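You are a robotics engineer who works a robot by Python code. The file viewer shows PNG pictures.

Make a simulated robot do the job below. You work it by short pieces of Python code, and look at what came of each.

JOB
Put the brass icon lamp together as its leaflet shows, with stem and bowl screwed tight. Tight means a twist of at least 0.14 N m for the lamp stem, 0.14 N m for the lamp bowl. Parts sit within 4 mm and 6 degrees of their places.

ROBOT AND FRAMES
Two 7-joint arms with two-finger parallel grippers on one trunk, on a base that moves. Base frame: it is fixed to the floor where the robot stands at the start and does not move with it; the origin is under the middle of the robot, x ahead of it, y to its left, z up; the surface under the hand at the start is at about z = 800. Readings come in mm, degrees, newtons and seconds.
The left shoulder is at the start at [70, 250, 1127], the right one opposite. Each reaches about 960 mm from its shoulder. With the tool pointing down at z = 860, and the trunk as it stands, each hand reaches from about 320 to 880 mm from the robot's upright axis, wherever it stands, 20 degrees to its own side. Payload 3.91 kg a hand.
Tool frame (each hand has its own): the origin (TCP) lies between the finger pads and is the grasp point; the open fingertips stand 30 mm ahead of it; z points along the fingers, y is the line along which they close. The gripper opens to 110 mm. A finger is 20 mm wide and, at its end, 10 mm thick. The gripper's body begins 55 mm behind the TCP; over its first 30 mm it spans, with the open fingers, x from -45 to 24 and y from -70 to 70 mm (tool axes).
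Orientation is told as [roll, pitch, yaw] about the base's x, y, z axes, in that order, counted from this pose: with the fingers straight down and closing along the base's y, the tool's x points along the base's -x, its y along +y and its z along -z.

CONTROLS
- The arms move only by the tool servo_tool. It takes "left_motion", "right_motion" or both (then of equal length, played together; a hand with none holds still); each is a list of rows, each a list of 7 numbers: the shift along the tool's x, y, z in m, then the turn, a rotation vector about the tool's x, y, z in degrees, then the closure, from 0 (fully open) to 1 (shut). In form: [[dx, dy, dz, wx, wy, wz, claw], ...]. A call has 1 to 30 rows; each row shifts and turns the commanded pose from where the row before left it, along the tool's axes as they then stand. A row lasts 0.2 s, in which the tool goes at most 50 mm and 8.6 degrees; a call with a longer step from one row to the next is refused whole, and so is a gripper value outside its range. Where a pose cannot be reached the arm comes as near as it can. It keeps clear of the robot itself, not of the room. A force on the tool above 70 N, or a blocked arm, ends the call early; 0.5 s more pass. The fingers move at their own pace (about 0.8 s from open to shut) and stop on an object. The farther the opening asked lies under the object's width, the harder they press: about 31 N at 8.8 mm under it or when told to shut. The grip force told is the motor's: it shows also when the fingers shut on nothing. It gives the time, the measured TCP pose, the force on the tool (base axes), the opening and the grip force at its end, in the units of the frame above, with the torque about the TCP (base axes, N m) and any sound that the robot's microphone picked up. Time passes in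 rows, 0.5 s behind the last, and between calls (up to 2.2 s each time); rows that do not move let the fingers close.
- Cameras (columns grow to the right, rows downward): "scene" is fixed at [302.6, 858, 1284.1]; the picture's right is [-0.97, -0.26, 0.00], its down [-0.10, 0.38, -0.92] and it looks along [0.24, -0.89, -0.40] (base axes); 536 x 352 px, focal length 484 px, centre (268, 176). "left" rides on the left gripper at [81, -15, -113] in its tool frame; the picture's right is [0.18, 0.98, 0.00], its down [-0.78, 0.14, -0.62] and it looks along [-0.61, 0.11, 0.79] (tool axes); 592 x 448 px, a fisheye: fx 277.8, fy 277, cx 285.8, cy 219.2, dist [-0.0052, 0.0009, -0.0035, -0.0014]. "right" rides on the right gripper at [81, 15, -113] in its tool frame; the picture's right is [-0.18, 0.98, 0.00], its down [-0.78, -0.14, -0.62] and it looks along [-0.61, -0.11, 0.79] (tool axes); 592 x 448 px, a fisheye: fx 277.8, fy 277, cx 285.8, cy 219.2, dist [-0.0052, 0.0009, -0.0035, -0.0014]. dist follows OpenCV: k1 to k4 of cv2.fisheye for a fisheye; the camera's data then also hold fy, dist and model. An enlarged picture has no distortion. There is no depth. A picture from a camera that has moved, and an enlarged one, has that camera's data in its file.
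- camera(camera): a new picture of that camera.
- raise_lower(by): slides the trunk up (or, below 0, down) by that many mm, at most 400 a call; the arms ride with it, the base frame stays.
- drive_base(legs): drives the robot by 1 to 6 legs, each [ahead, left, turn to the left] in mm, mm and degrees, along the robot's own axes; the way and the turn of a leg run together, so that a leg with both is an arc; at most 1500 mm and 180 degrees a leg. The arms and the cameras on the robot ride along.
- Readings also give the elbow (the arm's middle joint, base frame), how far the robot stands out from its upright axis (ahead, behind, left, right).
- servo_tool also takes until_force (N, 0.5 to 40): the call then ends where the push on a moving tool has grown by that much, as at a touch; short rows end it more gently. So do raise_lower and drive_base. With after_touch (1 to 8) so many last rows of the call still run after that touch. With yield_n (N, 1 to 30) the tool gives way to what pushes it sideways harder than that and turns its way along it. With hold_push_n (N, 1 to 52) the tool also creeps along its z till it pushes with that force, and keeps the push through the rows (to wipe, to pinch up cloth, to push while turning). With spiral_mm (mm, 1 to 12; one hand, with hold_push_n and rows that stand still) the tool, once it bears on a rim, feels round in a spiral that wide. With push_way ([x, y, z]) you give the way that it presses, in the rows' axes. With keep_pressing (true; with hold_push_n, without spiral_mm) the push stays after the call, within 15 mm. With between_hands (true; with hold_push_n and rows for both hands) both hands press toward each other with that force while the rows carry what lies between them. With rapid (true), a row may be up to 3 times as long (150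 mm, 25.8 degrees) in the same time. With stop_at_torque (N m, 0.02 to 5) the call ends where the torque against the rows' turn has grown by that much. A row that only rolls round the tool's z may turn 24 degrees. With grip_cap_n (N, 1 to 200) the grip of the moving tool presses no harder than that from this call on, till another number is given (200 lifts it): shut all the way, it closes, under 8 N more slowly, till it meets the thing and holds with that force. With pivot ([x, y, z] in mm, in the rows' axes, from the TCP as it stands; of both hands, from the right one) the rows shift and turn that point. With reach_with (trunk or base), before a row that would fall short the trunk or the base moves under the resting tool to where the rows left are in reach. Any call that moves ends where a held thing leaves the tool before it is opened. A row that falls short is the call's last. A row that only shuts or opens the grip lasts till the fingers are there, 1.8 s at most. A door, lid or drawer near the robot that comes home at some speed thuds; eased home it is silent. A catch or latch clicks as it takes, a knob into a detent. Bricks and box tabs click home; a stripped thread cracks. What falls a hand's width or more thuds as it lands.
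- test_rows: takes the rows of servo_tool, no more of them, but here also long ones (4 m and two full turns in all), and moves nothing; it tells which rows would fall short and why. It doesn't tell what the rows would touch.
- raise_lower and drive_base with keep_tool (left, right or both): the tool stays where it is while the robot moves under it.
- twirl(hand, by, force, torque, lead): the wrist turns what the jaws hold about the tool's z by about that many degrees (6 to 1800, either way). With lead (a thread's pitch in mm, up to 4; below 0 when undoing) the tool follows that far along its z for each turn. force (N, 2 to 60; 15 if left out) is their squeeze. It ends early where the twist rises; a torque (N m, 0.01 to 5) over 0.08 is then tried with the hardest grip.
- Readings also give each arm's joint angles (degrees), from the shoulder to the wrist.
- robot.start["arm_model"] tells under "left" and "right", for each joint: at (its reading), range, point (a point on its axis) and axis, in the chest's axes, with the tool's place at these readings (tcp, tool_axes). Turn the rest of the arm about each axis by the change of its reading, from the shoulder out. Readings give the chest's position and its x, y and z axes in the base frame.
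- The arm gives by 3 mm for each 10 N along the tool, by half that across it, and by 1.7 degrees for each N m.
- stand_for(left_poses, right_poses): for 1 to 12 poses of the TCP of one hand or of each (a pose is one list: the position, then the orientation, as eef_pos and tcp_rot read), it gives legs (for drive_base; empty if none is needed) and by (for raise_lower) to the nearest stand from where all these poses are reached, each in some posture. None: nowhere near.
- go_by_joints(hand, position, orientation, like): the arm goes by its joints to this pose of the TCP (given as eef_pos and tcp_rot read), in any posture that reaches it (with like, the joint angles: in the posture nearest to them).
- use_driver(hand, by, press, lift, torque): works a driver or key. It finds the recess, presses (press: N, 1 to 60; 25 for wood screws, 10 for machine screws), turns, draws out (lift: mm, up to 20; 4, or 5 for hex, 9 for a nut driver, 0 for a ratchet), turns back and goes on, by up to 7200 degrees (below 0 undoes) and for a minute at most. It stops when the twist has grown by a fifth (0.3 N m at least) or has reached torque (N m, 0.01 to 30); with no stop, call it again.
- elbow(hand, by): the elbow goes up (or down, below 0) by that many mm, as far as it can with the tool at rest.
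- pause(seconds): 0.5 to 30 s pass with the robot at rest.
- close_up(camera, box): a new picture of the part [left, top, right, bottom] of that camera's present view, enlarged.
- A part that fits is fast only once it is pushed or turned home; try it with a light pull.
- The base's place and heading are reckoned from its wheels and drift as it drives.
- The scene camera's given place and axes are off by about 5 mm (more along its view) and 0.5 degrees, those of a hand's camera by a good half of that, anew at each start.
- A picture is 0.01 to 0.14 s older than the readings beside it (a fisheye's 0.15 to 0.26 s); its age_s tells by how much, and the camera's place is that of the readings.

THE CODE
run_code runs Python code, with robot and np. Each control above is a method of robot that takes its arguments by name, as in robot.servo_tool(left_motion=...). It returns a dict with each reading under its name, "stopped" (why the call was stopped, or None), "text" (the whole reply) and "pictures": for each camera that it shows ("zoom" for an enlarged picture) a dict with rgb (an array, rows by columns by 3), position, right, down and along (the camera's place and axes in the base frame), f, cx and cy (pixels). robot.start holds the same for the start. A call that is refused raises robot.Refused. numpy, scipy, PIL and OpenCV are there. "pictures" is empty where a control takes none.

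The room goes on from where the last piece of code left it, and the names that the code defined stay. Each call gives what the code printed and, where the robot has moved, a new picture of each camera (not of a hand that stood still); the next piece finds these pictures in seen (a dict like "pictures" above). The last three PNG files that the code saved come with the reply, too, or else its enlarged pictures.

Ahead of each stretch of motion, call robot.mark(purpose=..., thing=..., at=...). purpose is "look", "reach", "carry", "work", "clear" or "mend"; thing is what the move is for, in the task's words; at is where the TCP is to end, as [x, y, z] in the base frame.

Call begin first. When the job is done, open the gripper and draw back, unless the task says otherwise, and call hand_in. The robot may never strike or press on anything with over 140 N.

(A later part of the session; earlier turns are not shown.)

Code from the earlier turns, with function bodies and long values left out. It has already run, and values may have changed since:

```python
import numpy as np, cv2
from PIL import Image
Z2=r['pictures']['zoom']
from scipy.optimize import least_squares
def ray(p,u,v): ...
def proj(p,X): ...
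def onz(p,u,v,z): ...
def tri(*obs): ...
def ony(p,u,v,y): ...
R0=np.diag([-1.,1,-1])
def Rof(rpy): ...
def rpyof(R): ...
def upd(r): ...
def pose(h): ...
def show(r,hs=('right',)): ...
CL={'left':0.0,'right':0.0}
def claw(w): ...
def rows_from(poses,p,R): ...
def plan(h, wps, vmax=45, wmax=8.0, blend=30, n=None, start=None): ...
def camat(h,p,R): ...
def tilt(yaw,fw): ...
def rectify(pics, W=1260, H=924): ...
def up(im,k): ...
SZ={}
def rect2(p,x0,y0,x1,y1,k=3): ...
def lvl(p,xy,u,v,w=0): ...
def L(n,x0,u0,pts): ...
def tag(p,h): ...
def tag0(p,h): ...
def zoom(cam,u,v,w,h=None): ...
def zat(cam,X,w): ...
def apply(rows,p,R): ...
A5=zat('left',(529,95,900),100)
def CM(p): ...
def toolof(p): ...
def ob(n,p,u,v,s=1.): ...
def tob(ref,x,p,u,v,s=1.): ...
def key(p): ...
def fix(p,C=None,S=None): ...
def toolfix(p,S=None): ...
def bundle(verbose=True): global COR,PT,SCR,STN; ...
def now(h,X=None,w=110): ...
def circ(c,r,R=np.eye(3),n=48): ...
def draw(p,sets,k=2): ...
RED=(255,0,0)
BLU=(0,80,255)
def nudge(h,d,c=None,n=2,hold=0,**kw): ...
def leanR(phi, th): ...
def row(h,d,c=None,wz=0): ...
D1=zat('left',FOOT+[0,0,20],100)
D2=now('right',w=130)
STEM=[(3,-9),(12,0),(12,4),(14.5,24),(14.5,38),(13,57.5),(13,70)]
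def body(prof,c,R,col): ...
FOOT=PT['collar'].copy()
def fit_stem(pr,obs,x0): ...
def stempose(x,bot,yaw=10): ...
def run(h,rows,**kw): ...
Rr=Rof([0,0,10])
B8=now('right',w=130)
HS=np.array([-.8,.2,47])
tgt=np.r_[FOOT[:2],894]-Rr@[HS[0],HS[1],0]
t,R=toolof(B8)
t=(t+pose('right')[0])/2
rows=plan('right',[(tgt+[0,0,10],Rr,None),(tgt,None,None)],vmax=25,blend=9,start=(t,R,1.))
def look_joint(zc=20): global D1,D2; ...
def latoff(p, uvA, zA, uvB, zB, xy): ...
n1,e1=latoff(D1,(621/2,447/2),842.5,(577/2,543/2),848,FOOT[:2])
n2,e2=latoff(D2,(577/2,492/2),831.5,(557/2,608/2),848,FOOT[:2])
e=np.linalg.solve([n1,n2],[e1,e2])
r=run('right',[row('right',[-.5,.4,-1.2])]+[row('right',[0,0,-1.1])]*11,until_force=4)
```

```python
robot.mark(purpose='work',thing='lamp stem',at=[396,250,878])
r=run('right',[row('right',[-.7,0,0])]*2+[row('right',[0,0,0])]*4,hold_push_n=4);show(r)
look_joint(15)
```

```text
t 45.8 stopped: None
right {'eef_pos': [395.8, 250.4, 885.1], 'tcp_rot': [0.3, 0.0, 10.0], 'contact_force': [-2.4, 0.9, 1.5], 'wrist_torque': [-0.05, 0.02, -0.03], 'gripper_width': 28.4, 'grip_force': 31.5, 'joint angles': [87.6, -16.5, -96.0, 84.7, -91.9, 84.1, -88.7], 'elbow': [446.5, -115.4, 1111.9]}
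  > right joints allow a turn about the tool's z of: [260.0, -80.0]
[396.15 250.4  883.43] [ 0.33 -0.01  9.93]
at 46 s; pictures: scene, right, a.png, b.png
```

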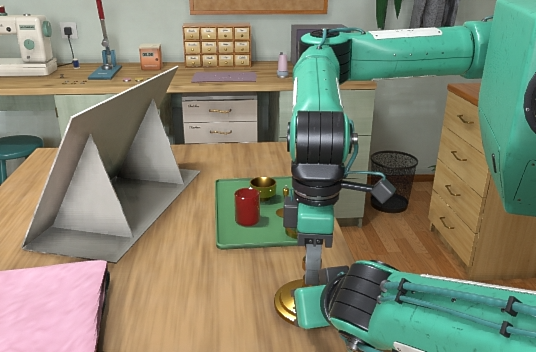

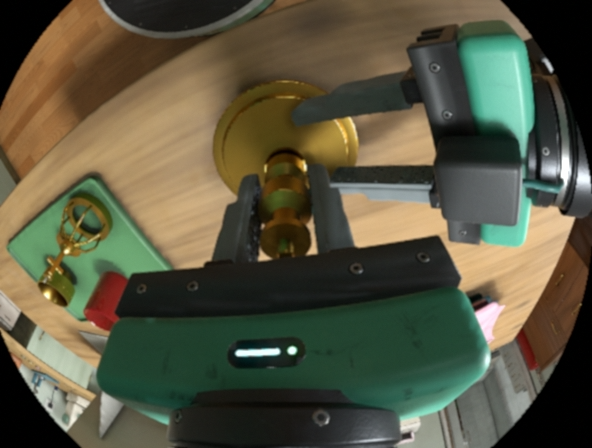

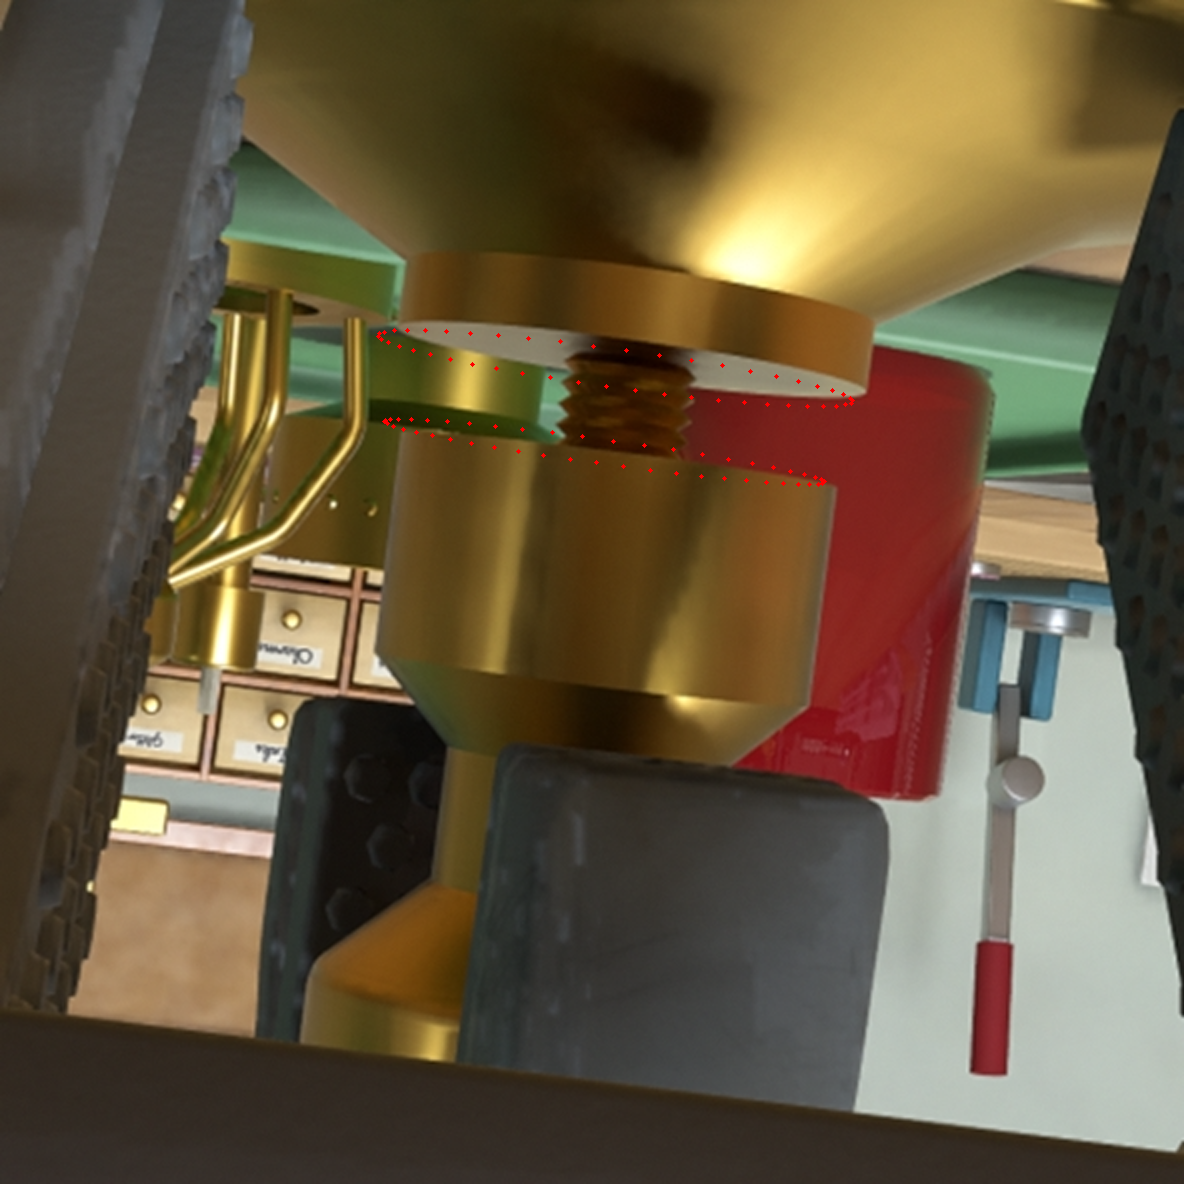

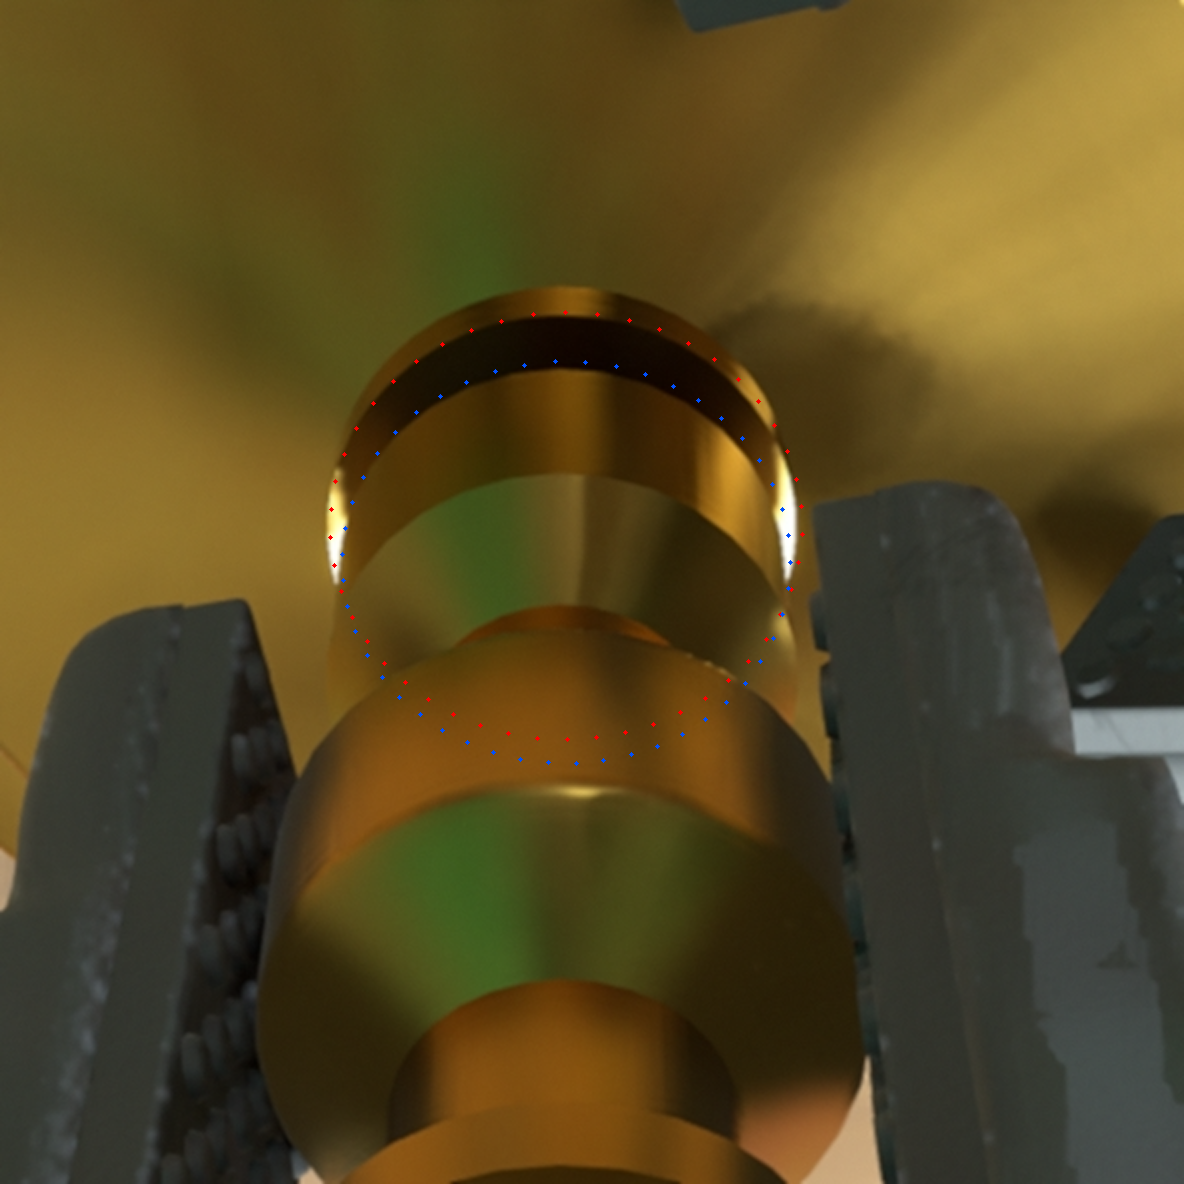

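```python
rows=[[0,0,0,0,0,a,1.] for a in [6,12]+[16]*13+[10,4]]
print(robot.test_rows(right_motion=rows)['text'])
r=run('right',rows,hold_push_n=4,stop_at_torque=0.15,pivot=[-.7,.1,0]);show(r,('right','left'))
look_joint(15)
```

```text
every row is in reach
t 49.7 stopped: None
right {'eef_pos': [398.5, 249.4, 881.9], 'tcp_rot': [-0.2, -0.1, 129.7], 'contact_force': [0.2, 2.6, 1.1], 'wrist_torque': [-0.01, -0.04, 0.02], 'gripper_width': 28.4, 'grip_force': 30.8, 'joint angles': [85.2, -16.2, -94.1, 84.6, -94.5, 86.4, 151.4], 'elbow': [446.9, -120.0, 1096.2]}
left {'eef_pos': [373.6, 295.1, 843.4], 'tcp_rot': [0.3, -52.6, -63.3], 'contact_force': [-0.7, 0.2, 18.9], 'wrist_torque': [-0.34, 0.01, -0.05], 'gripper_width': 45.0, 'grip_force': 0.4, 'joint angles': [74.5, 94.2, -109.7, 134.1, 111.3, -19.0, -56.0], 'elbow': [56.6, 651.6, 1128.7]}
  > right joints allow a turn about the tool's z of: [20.0, -320.0]
[398.43 250.47 882.21] [ -0.16  -0.19 129.74]
at 50 s; pictures: scene, right, a.png, b.png
```

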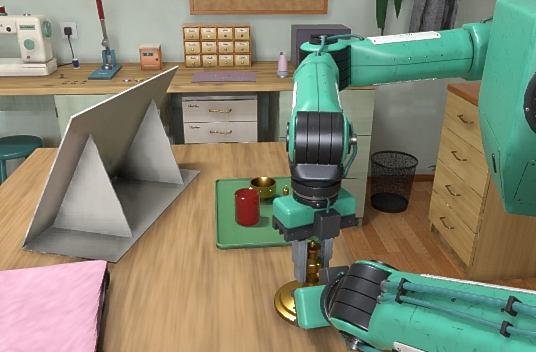

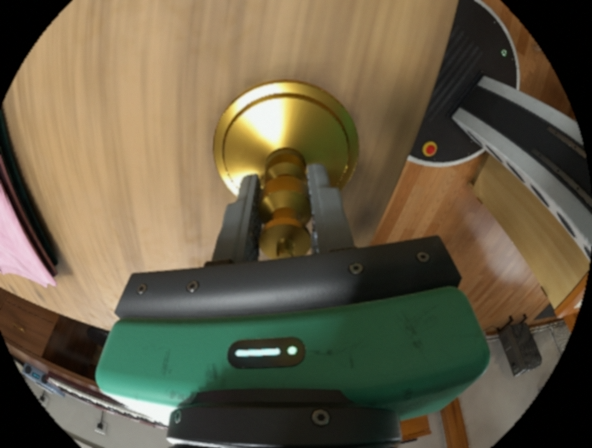

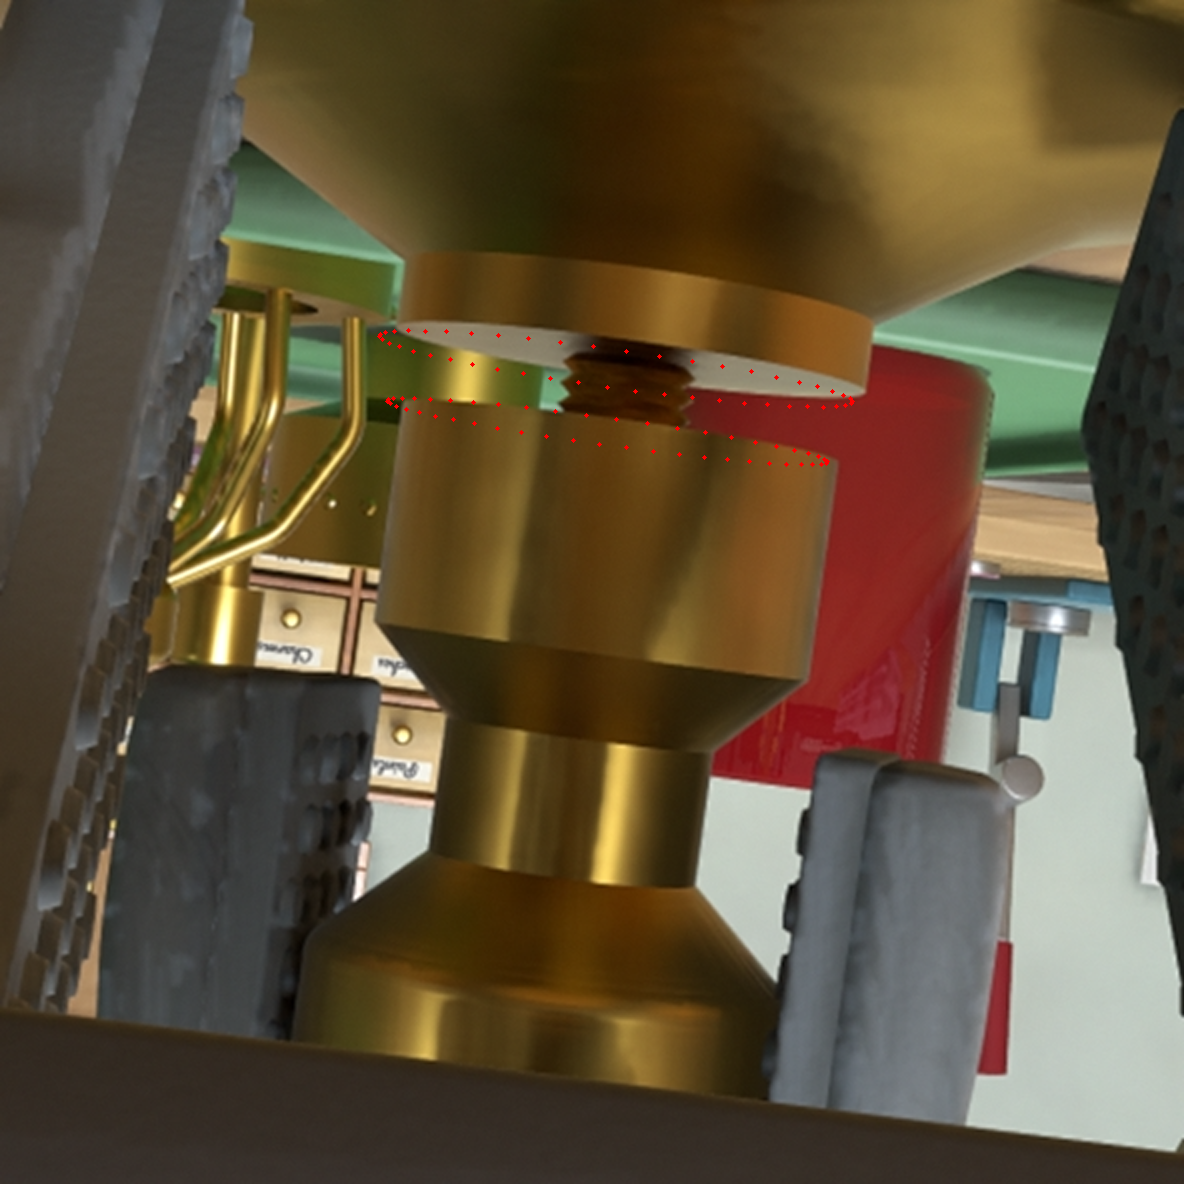

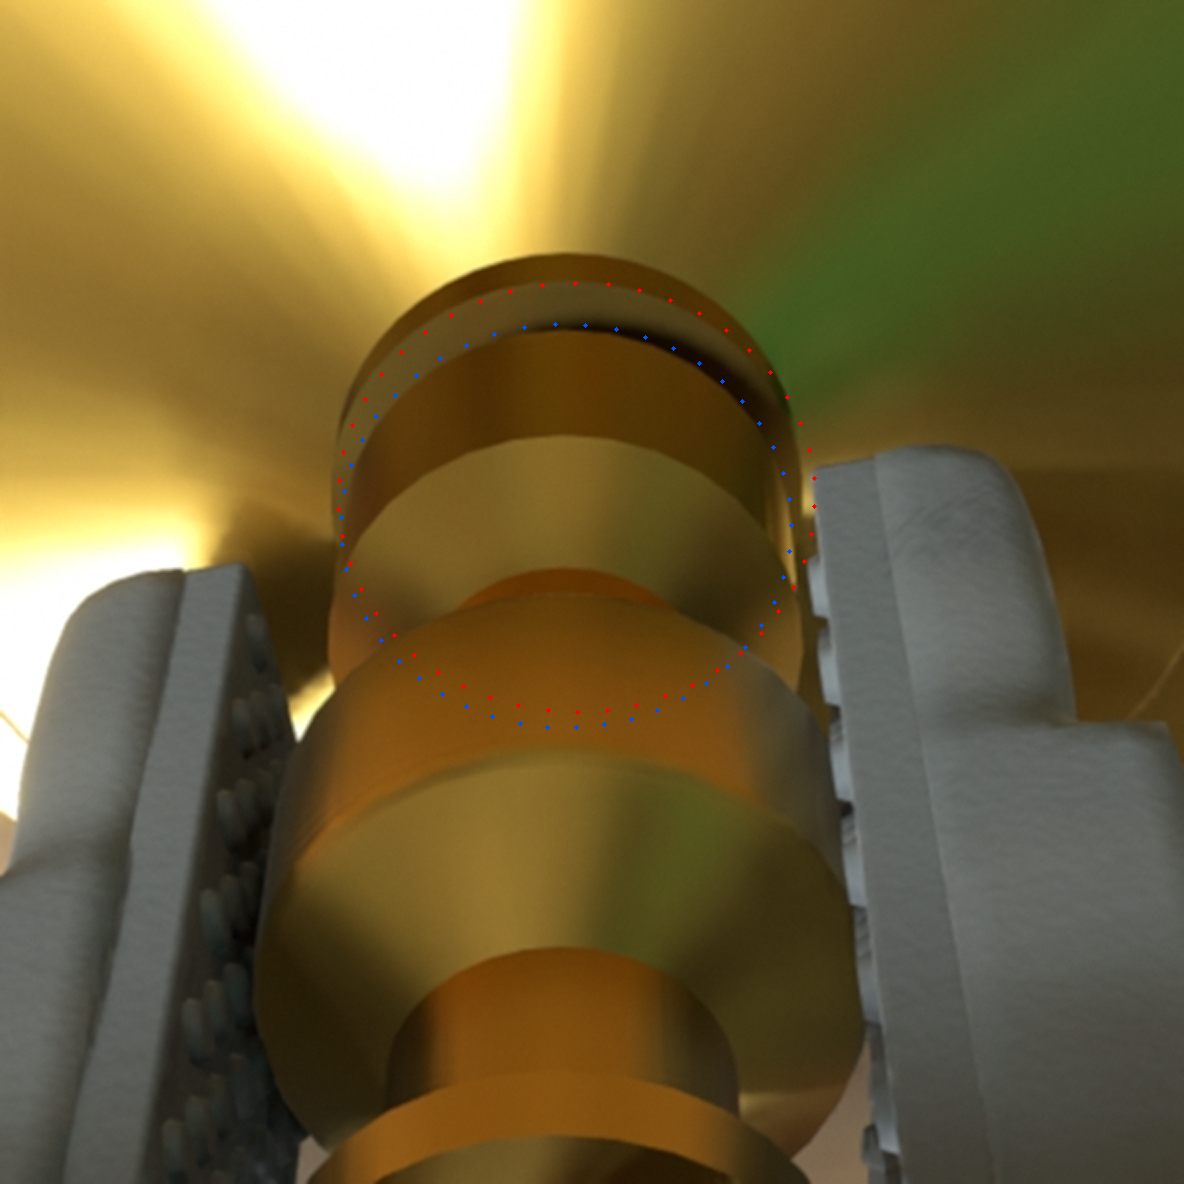

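```python
co=claw(38)
rows=[row('right',[0,0,1.0],1.),[0,0,0,0,0,0,co]]+[[0,0,0,0,0,-a,co] for a in [10,20]+[23]*8+[18,8]]
r=run('right',rows,pivot=[-.35,0,0]);show(r)
r=upd(robot.twirl(hand='right',by=1440,force=20,torque=0.25,lead=1.5));show(r,('right','left'))
look_joint(15)
```

```text
t 53.1 stopped: None
right {'eef_pos': [397.8, 250.0, 883.4], 'tcp_rot': [0.2, 0.1, 10.4], 'contact_force': [0.8, 0.7, 0.2], 'wrist_torque': [-0.01, 0.0, -0.02], 'gripper_width': 38.2, 'grip_force': 0.1, 'joint angles': [88.5, -16.6, -96.8, 84.4, -90.8, 83.1, -89.2], 'elbow': [450.5, -114.1, 1115.9]}
  > right joints allow a turn about the tool's z of: [260.0, -80.0]
t 110.2 stopped: the twist at the wrist rose to the torque asked for
right {'eef_pos': [396.9, 251.7, 879.0], 'tcp_rot': [-0.1, 0.0, 22.8], 'contact_force': [0.4, -0.8, -0.6], 'wrist_torque': [-0.01, 0.02, 0.01], 'gripper_width': 44.2, 'grip_force': 0.1, 'joint angles': [90.1, -17.2, -98.9, 84.0, -89.1, 81.2, -101.7], 'elbow': [447.4, -113.4, 1126.6]}
left {'eef_pos': [373.6, 295.1, 843.4], 'tcp_rot': [0.3, -52.6, -63.3], 'contact_force': [-1.2, 0.7, 18.4], 'wrist_torque': [-0.35, 0.04, -0.03], 'gripper_width': 45.0, 'grip_force': 0.1, 'joint angles': [74.5, 94.2, -109.7, 134.0, 111.3, -19.0, -56.0], 'elbow': [56.6, 651.6, 1128.7]}
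  > fingers rolled: 1180.0
  > strokes: 10
  > stopped: the twist at the wrist rose to the torque asked for
[397.86 251.71 878.55] [-0.03 -0.03 22.92]
at 110 s; pictures: scene, right, a.png, b.png
```

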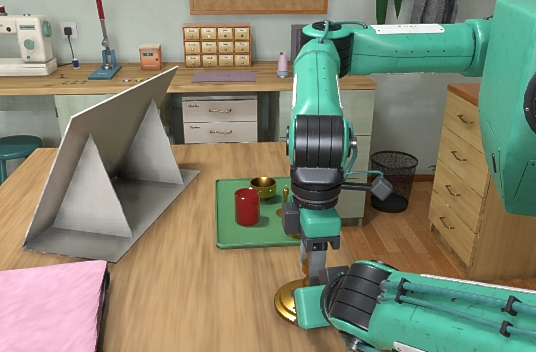

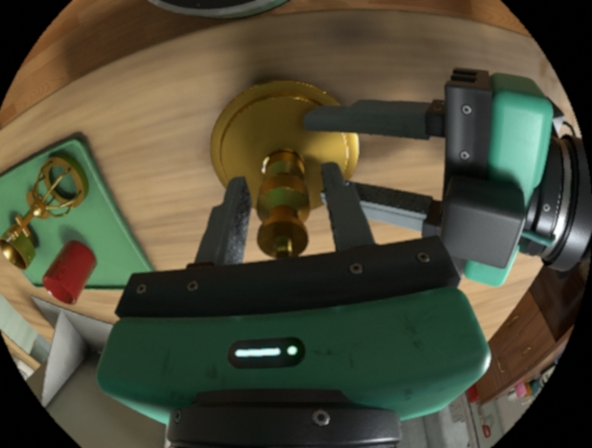

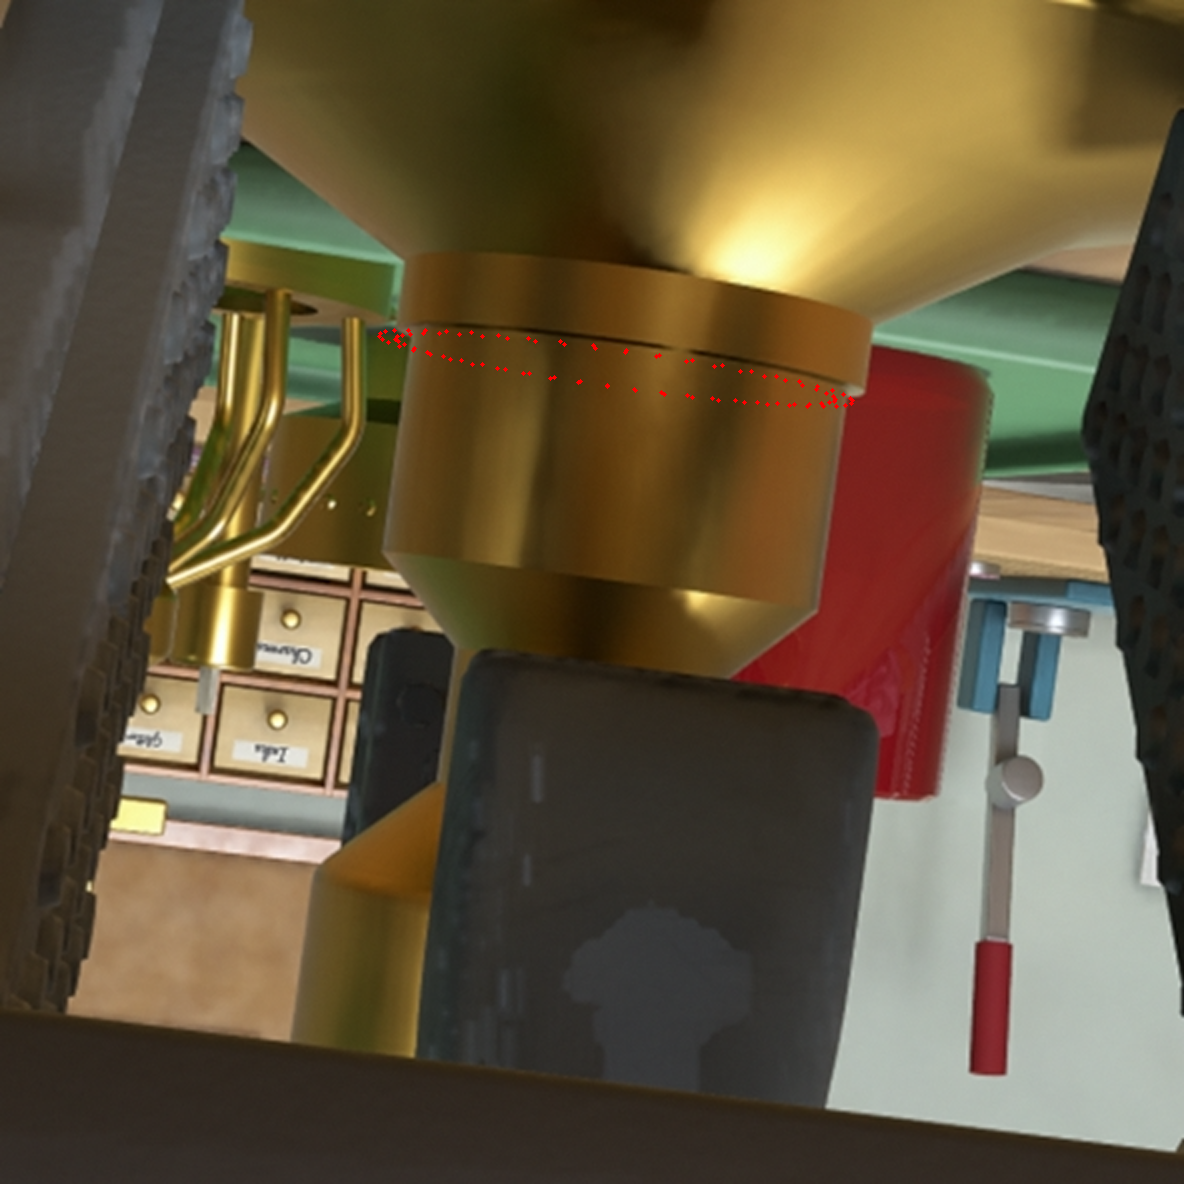

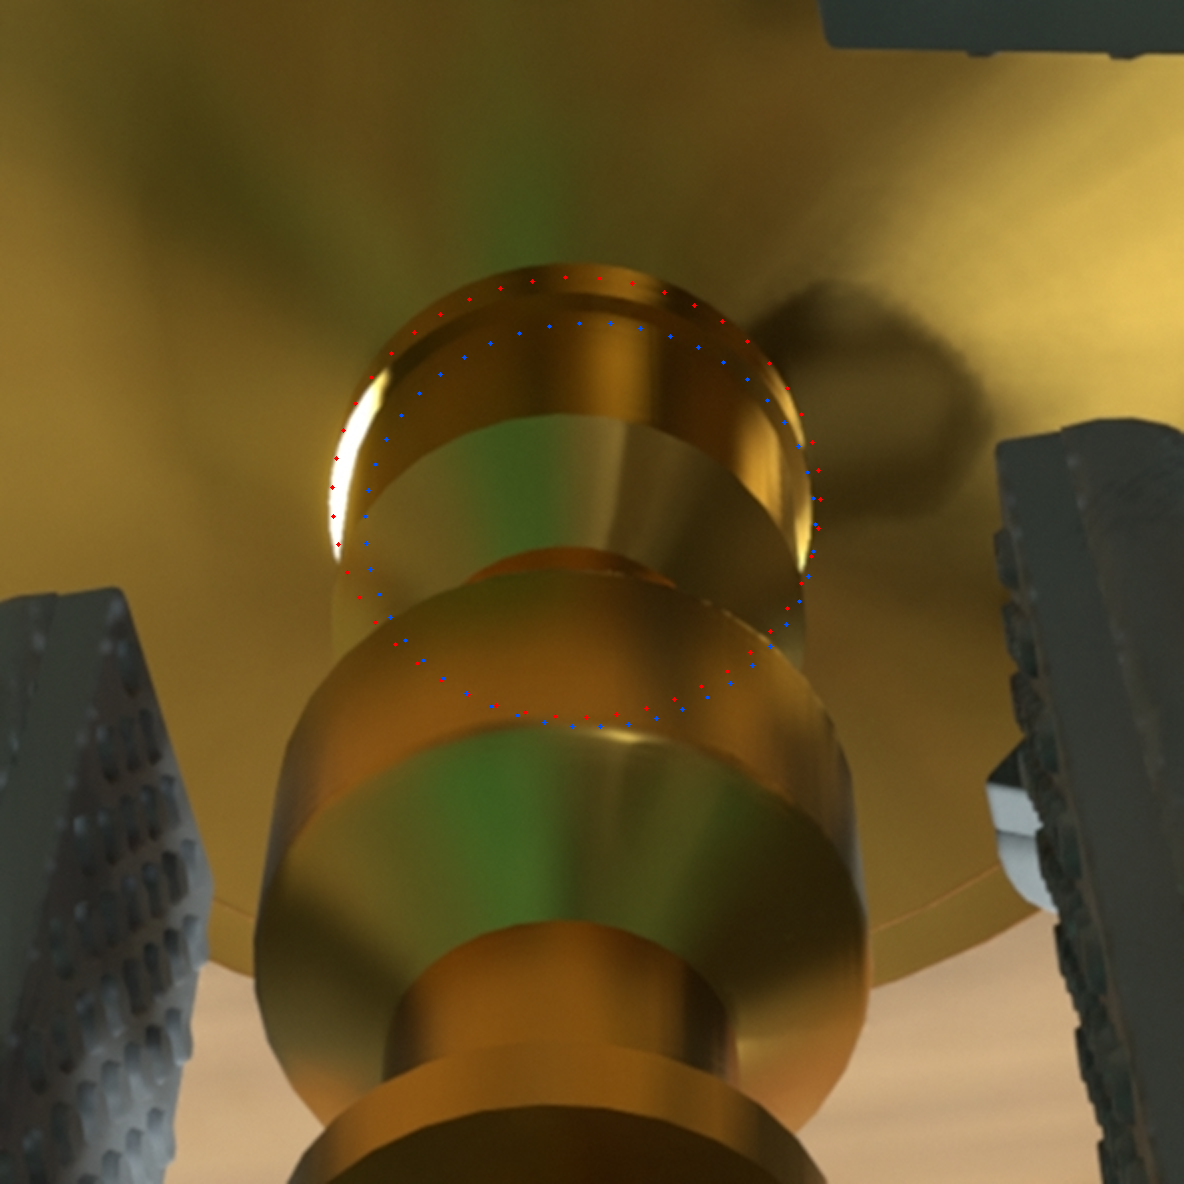

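```python
BOWL,e=tri((fix(SZ['bowl']),168+301/3,420/3),(fix(Z2),168.5,411),(fix(A5),191/2,578/2));print(BOWL,e)
GLASS,e=tri((fix(SZ['glass']),168+320/3,271/3),(fix(Z2),318,396));print(GLASS,e)
print(tri((fix(SZ['bowl']),168+301/3,420/3),(fix(Z2),168.5,411)))
BOWL=tri((fix(SZ['bowl']),168+301/3,420/3),(fix(Z2),168.5,411))[0]
t,R=pose('right');Rr=Rof([0,0,15])
rows=plan('right',[(t+[0,0,60],None,None),(t+[0,0,105],None,None),(np.r_[BOWL[:2],950],Rr,claw(80)),(np.r_[BOWL[:2],880],None,None)],blend=25)
tx=robot.test_rows(right_motion=rows)['text'];print(len(rows),tx)
if tx.startswith('every'):
    robot.mark(purpose='reach',thing='lamp bowl',at=[round(BOWL[0]),round(BOWL[1]),845])
    r=run('right',rows);show(r)
    BOWLP=[(29.6,0),(27.4,0),(29.6,24.5)]
    H1=zat('right',BOWL,140);t,R=toolof(H1);print(t)
    Image.fromarray(draw(H1,body(BOWLP,BOWL,R0,RED))).save('a.png')
    H2=zat('scene',FOOT+[0,0,55],84);Image.fromarray(draw(H2,body(STEM,FOOT+[0,0,70],R0,RED),3)).save('b.png')
```

```text
[564.47 -76.54 842.91] [0.6, 0.8, 0.5]
[567.68  29.87 865.06] [0.2, 0.2]
(array([564.44, -76.51, 842.53]), [0.6, 0.6])
15 every row is in reach
t 113.6 stopped: None
right {'eef_pos': [563.6, -74.9, 879.1], 'tcp_rot': [0.2, 0.0, 15.3], 'contact_force': [0.4, 0.5, 0.7], 'wrist_torque': [-0.01, 0.0, 0.02], 'gripper_width': 79.7, 'grip_force': 0.0, 'joint angles': [89.1, 28.0, -97.6, 100.3, -92.2, 82.0, -122.8], 'elbow': [432.0, -420.8, 1120.3]}
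  > right joints allow a turn about the tool's z of: [290.0, -50.0]
[564.51 -74.79 879.51]
at 114 s; pictures: scene, right, a.png, b.png
```

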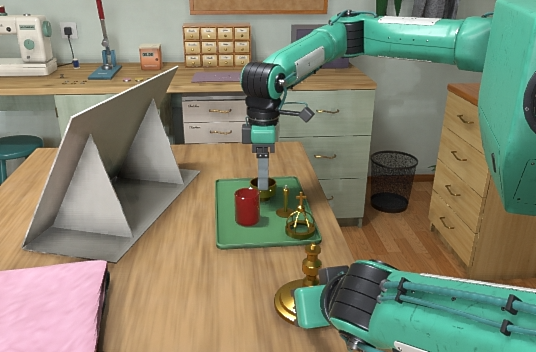

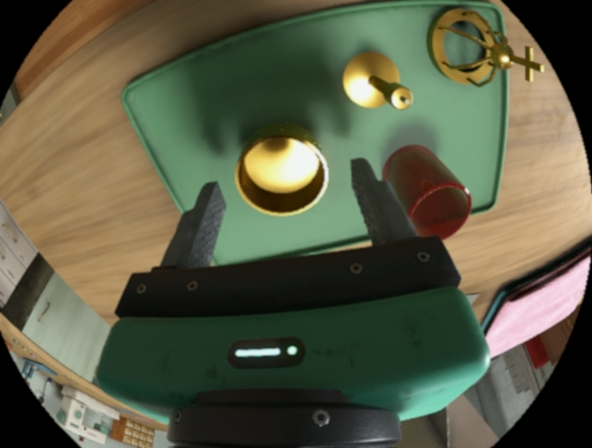

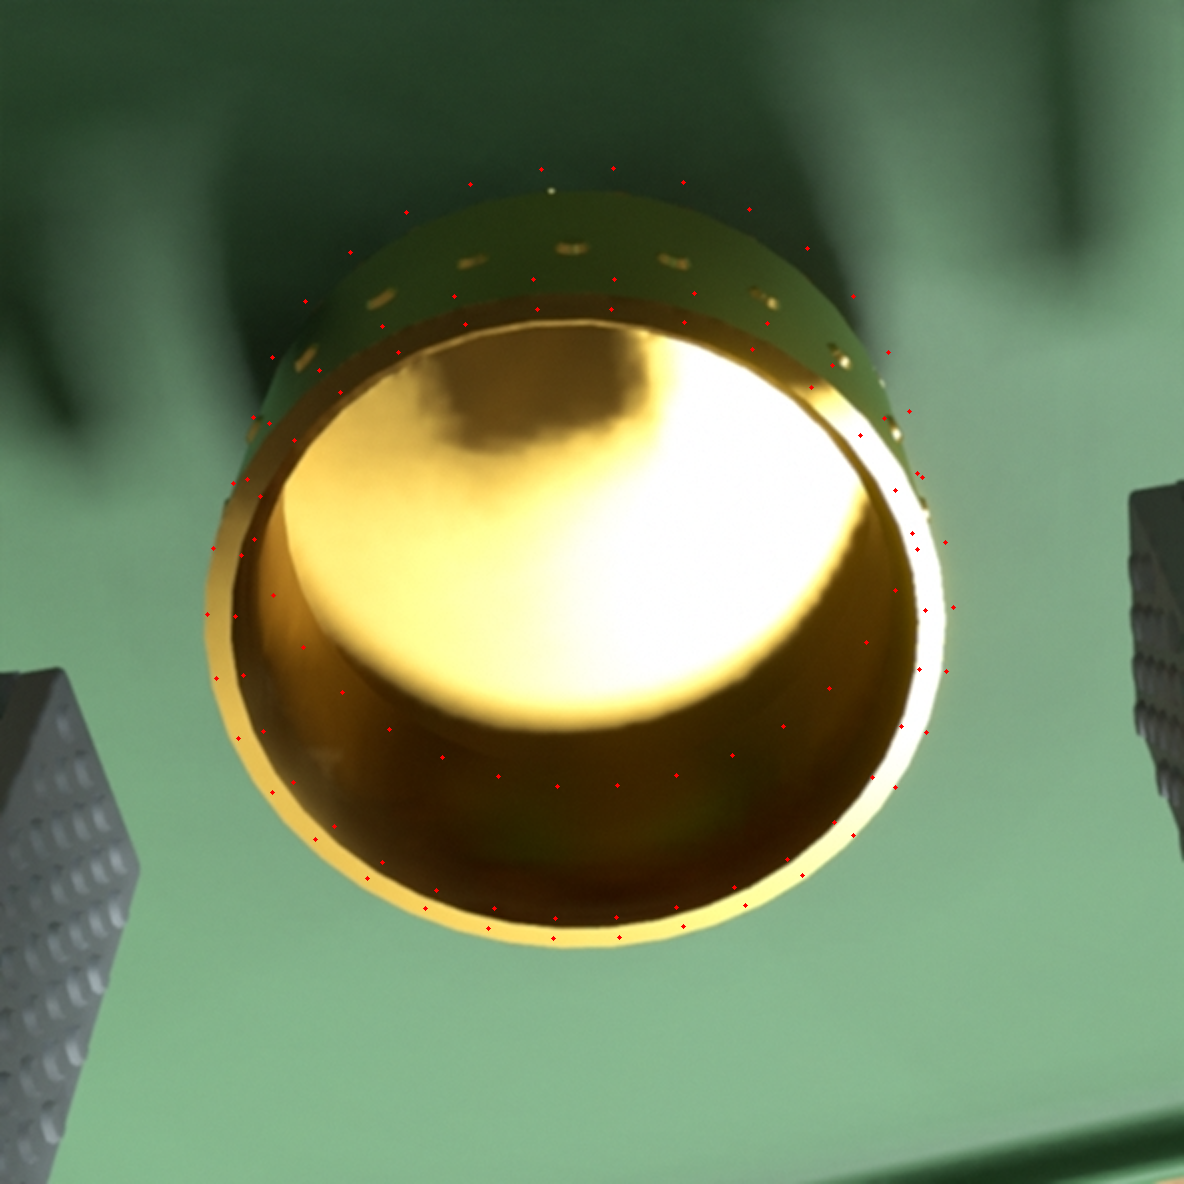

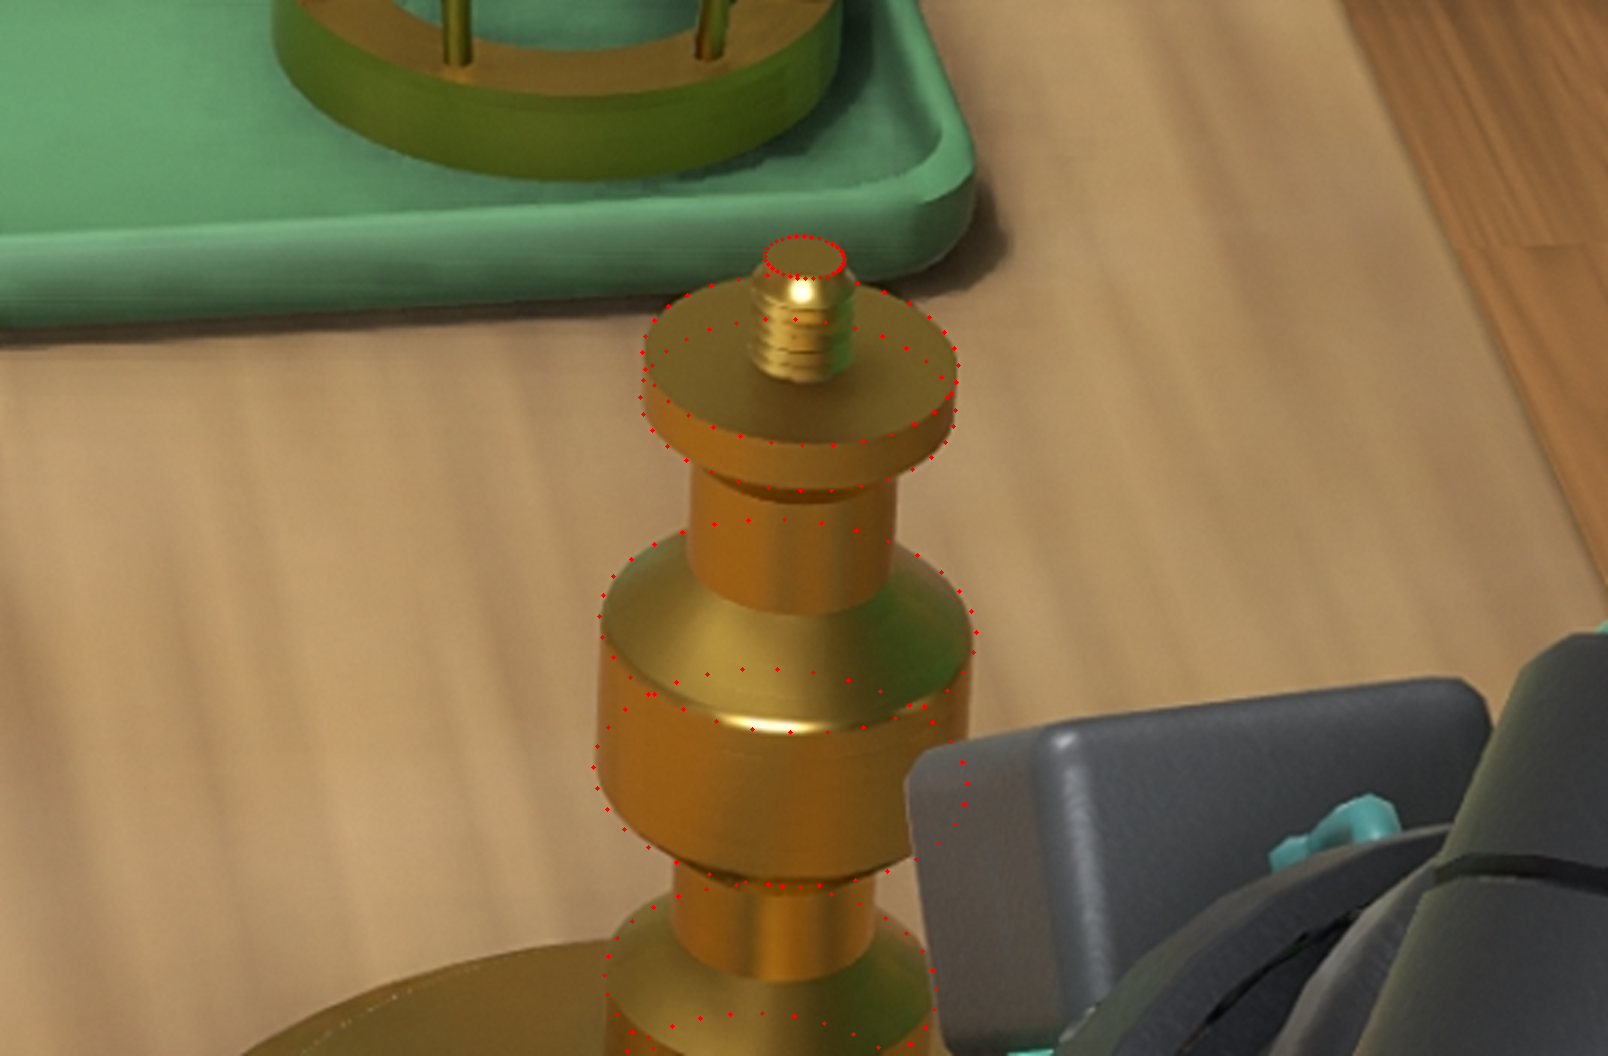

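```python
def fitcirc(p,pts,z,k=2):
    q=fix(p);P=np.array([onz(q,u/k,v/k,z)[:2] for u,v in pts])
    o=least_squares(lambda x:np.linalg.norm(P-x[:2],axis=1)-x[2],[*P.mean(0),20]);return np.r_[o.x[:2],z],o.x[2]
cb,rb=fitcirc(H1,[(205,625),(945,620),(575,293),(578,948)],842.5);print(cb,rb)
HW=zat('right',PT['wicktip']-[0,0,20],100);HG=zat('right',GLASS-[0,0,20],130);HC=zat('right',PT['cross']-[0,0,40],140)
rows=plan('right',[(np.r_[cb[:2],849],Rr,claw(70))],vmax=15,start=(t,R,CL['right']))
r=run('right',rows);show(r)
H3=zat('right',BOWL,140);t,R=toolof(H3);print(t)
Image.fromarray(draw(H3,body(BOWLP,np.r_[t[:2],842.5],R0,RED))).save('a.png')
Image.fromarray(np.hstack([HW['rgb'],HG['rgb'],HC['rgb']])).save('b.png')
```

```text
[565.53 -76.84 842.5 ] 29.509315875612177
t 115.2 stopped: None
right {'eef_pos': [565.1, -80.7, 849.2], 'tcp_rot': [-0.4, 0.1, 14.5], 'contact_force': [-0.7, 1.4, -0.3], 'wrist_torque': [-0.01, 0.01, -0.04], 'gripper_width': 69.5, 'grip_force': 0.2, 'joint angles': [86.9, 27.8, -99.1, 99.2, -94.7, 80.3, -122.5], 'elbow': [432.6, -421.3, 1106.7]}
  > right joints allow a turn about the tool's z of: [290.0, -50.0]
[564.71 -78.61 849.42]
at 115 s; pictures: scene, right, a.png, b.png
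```

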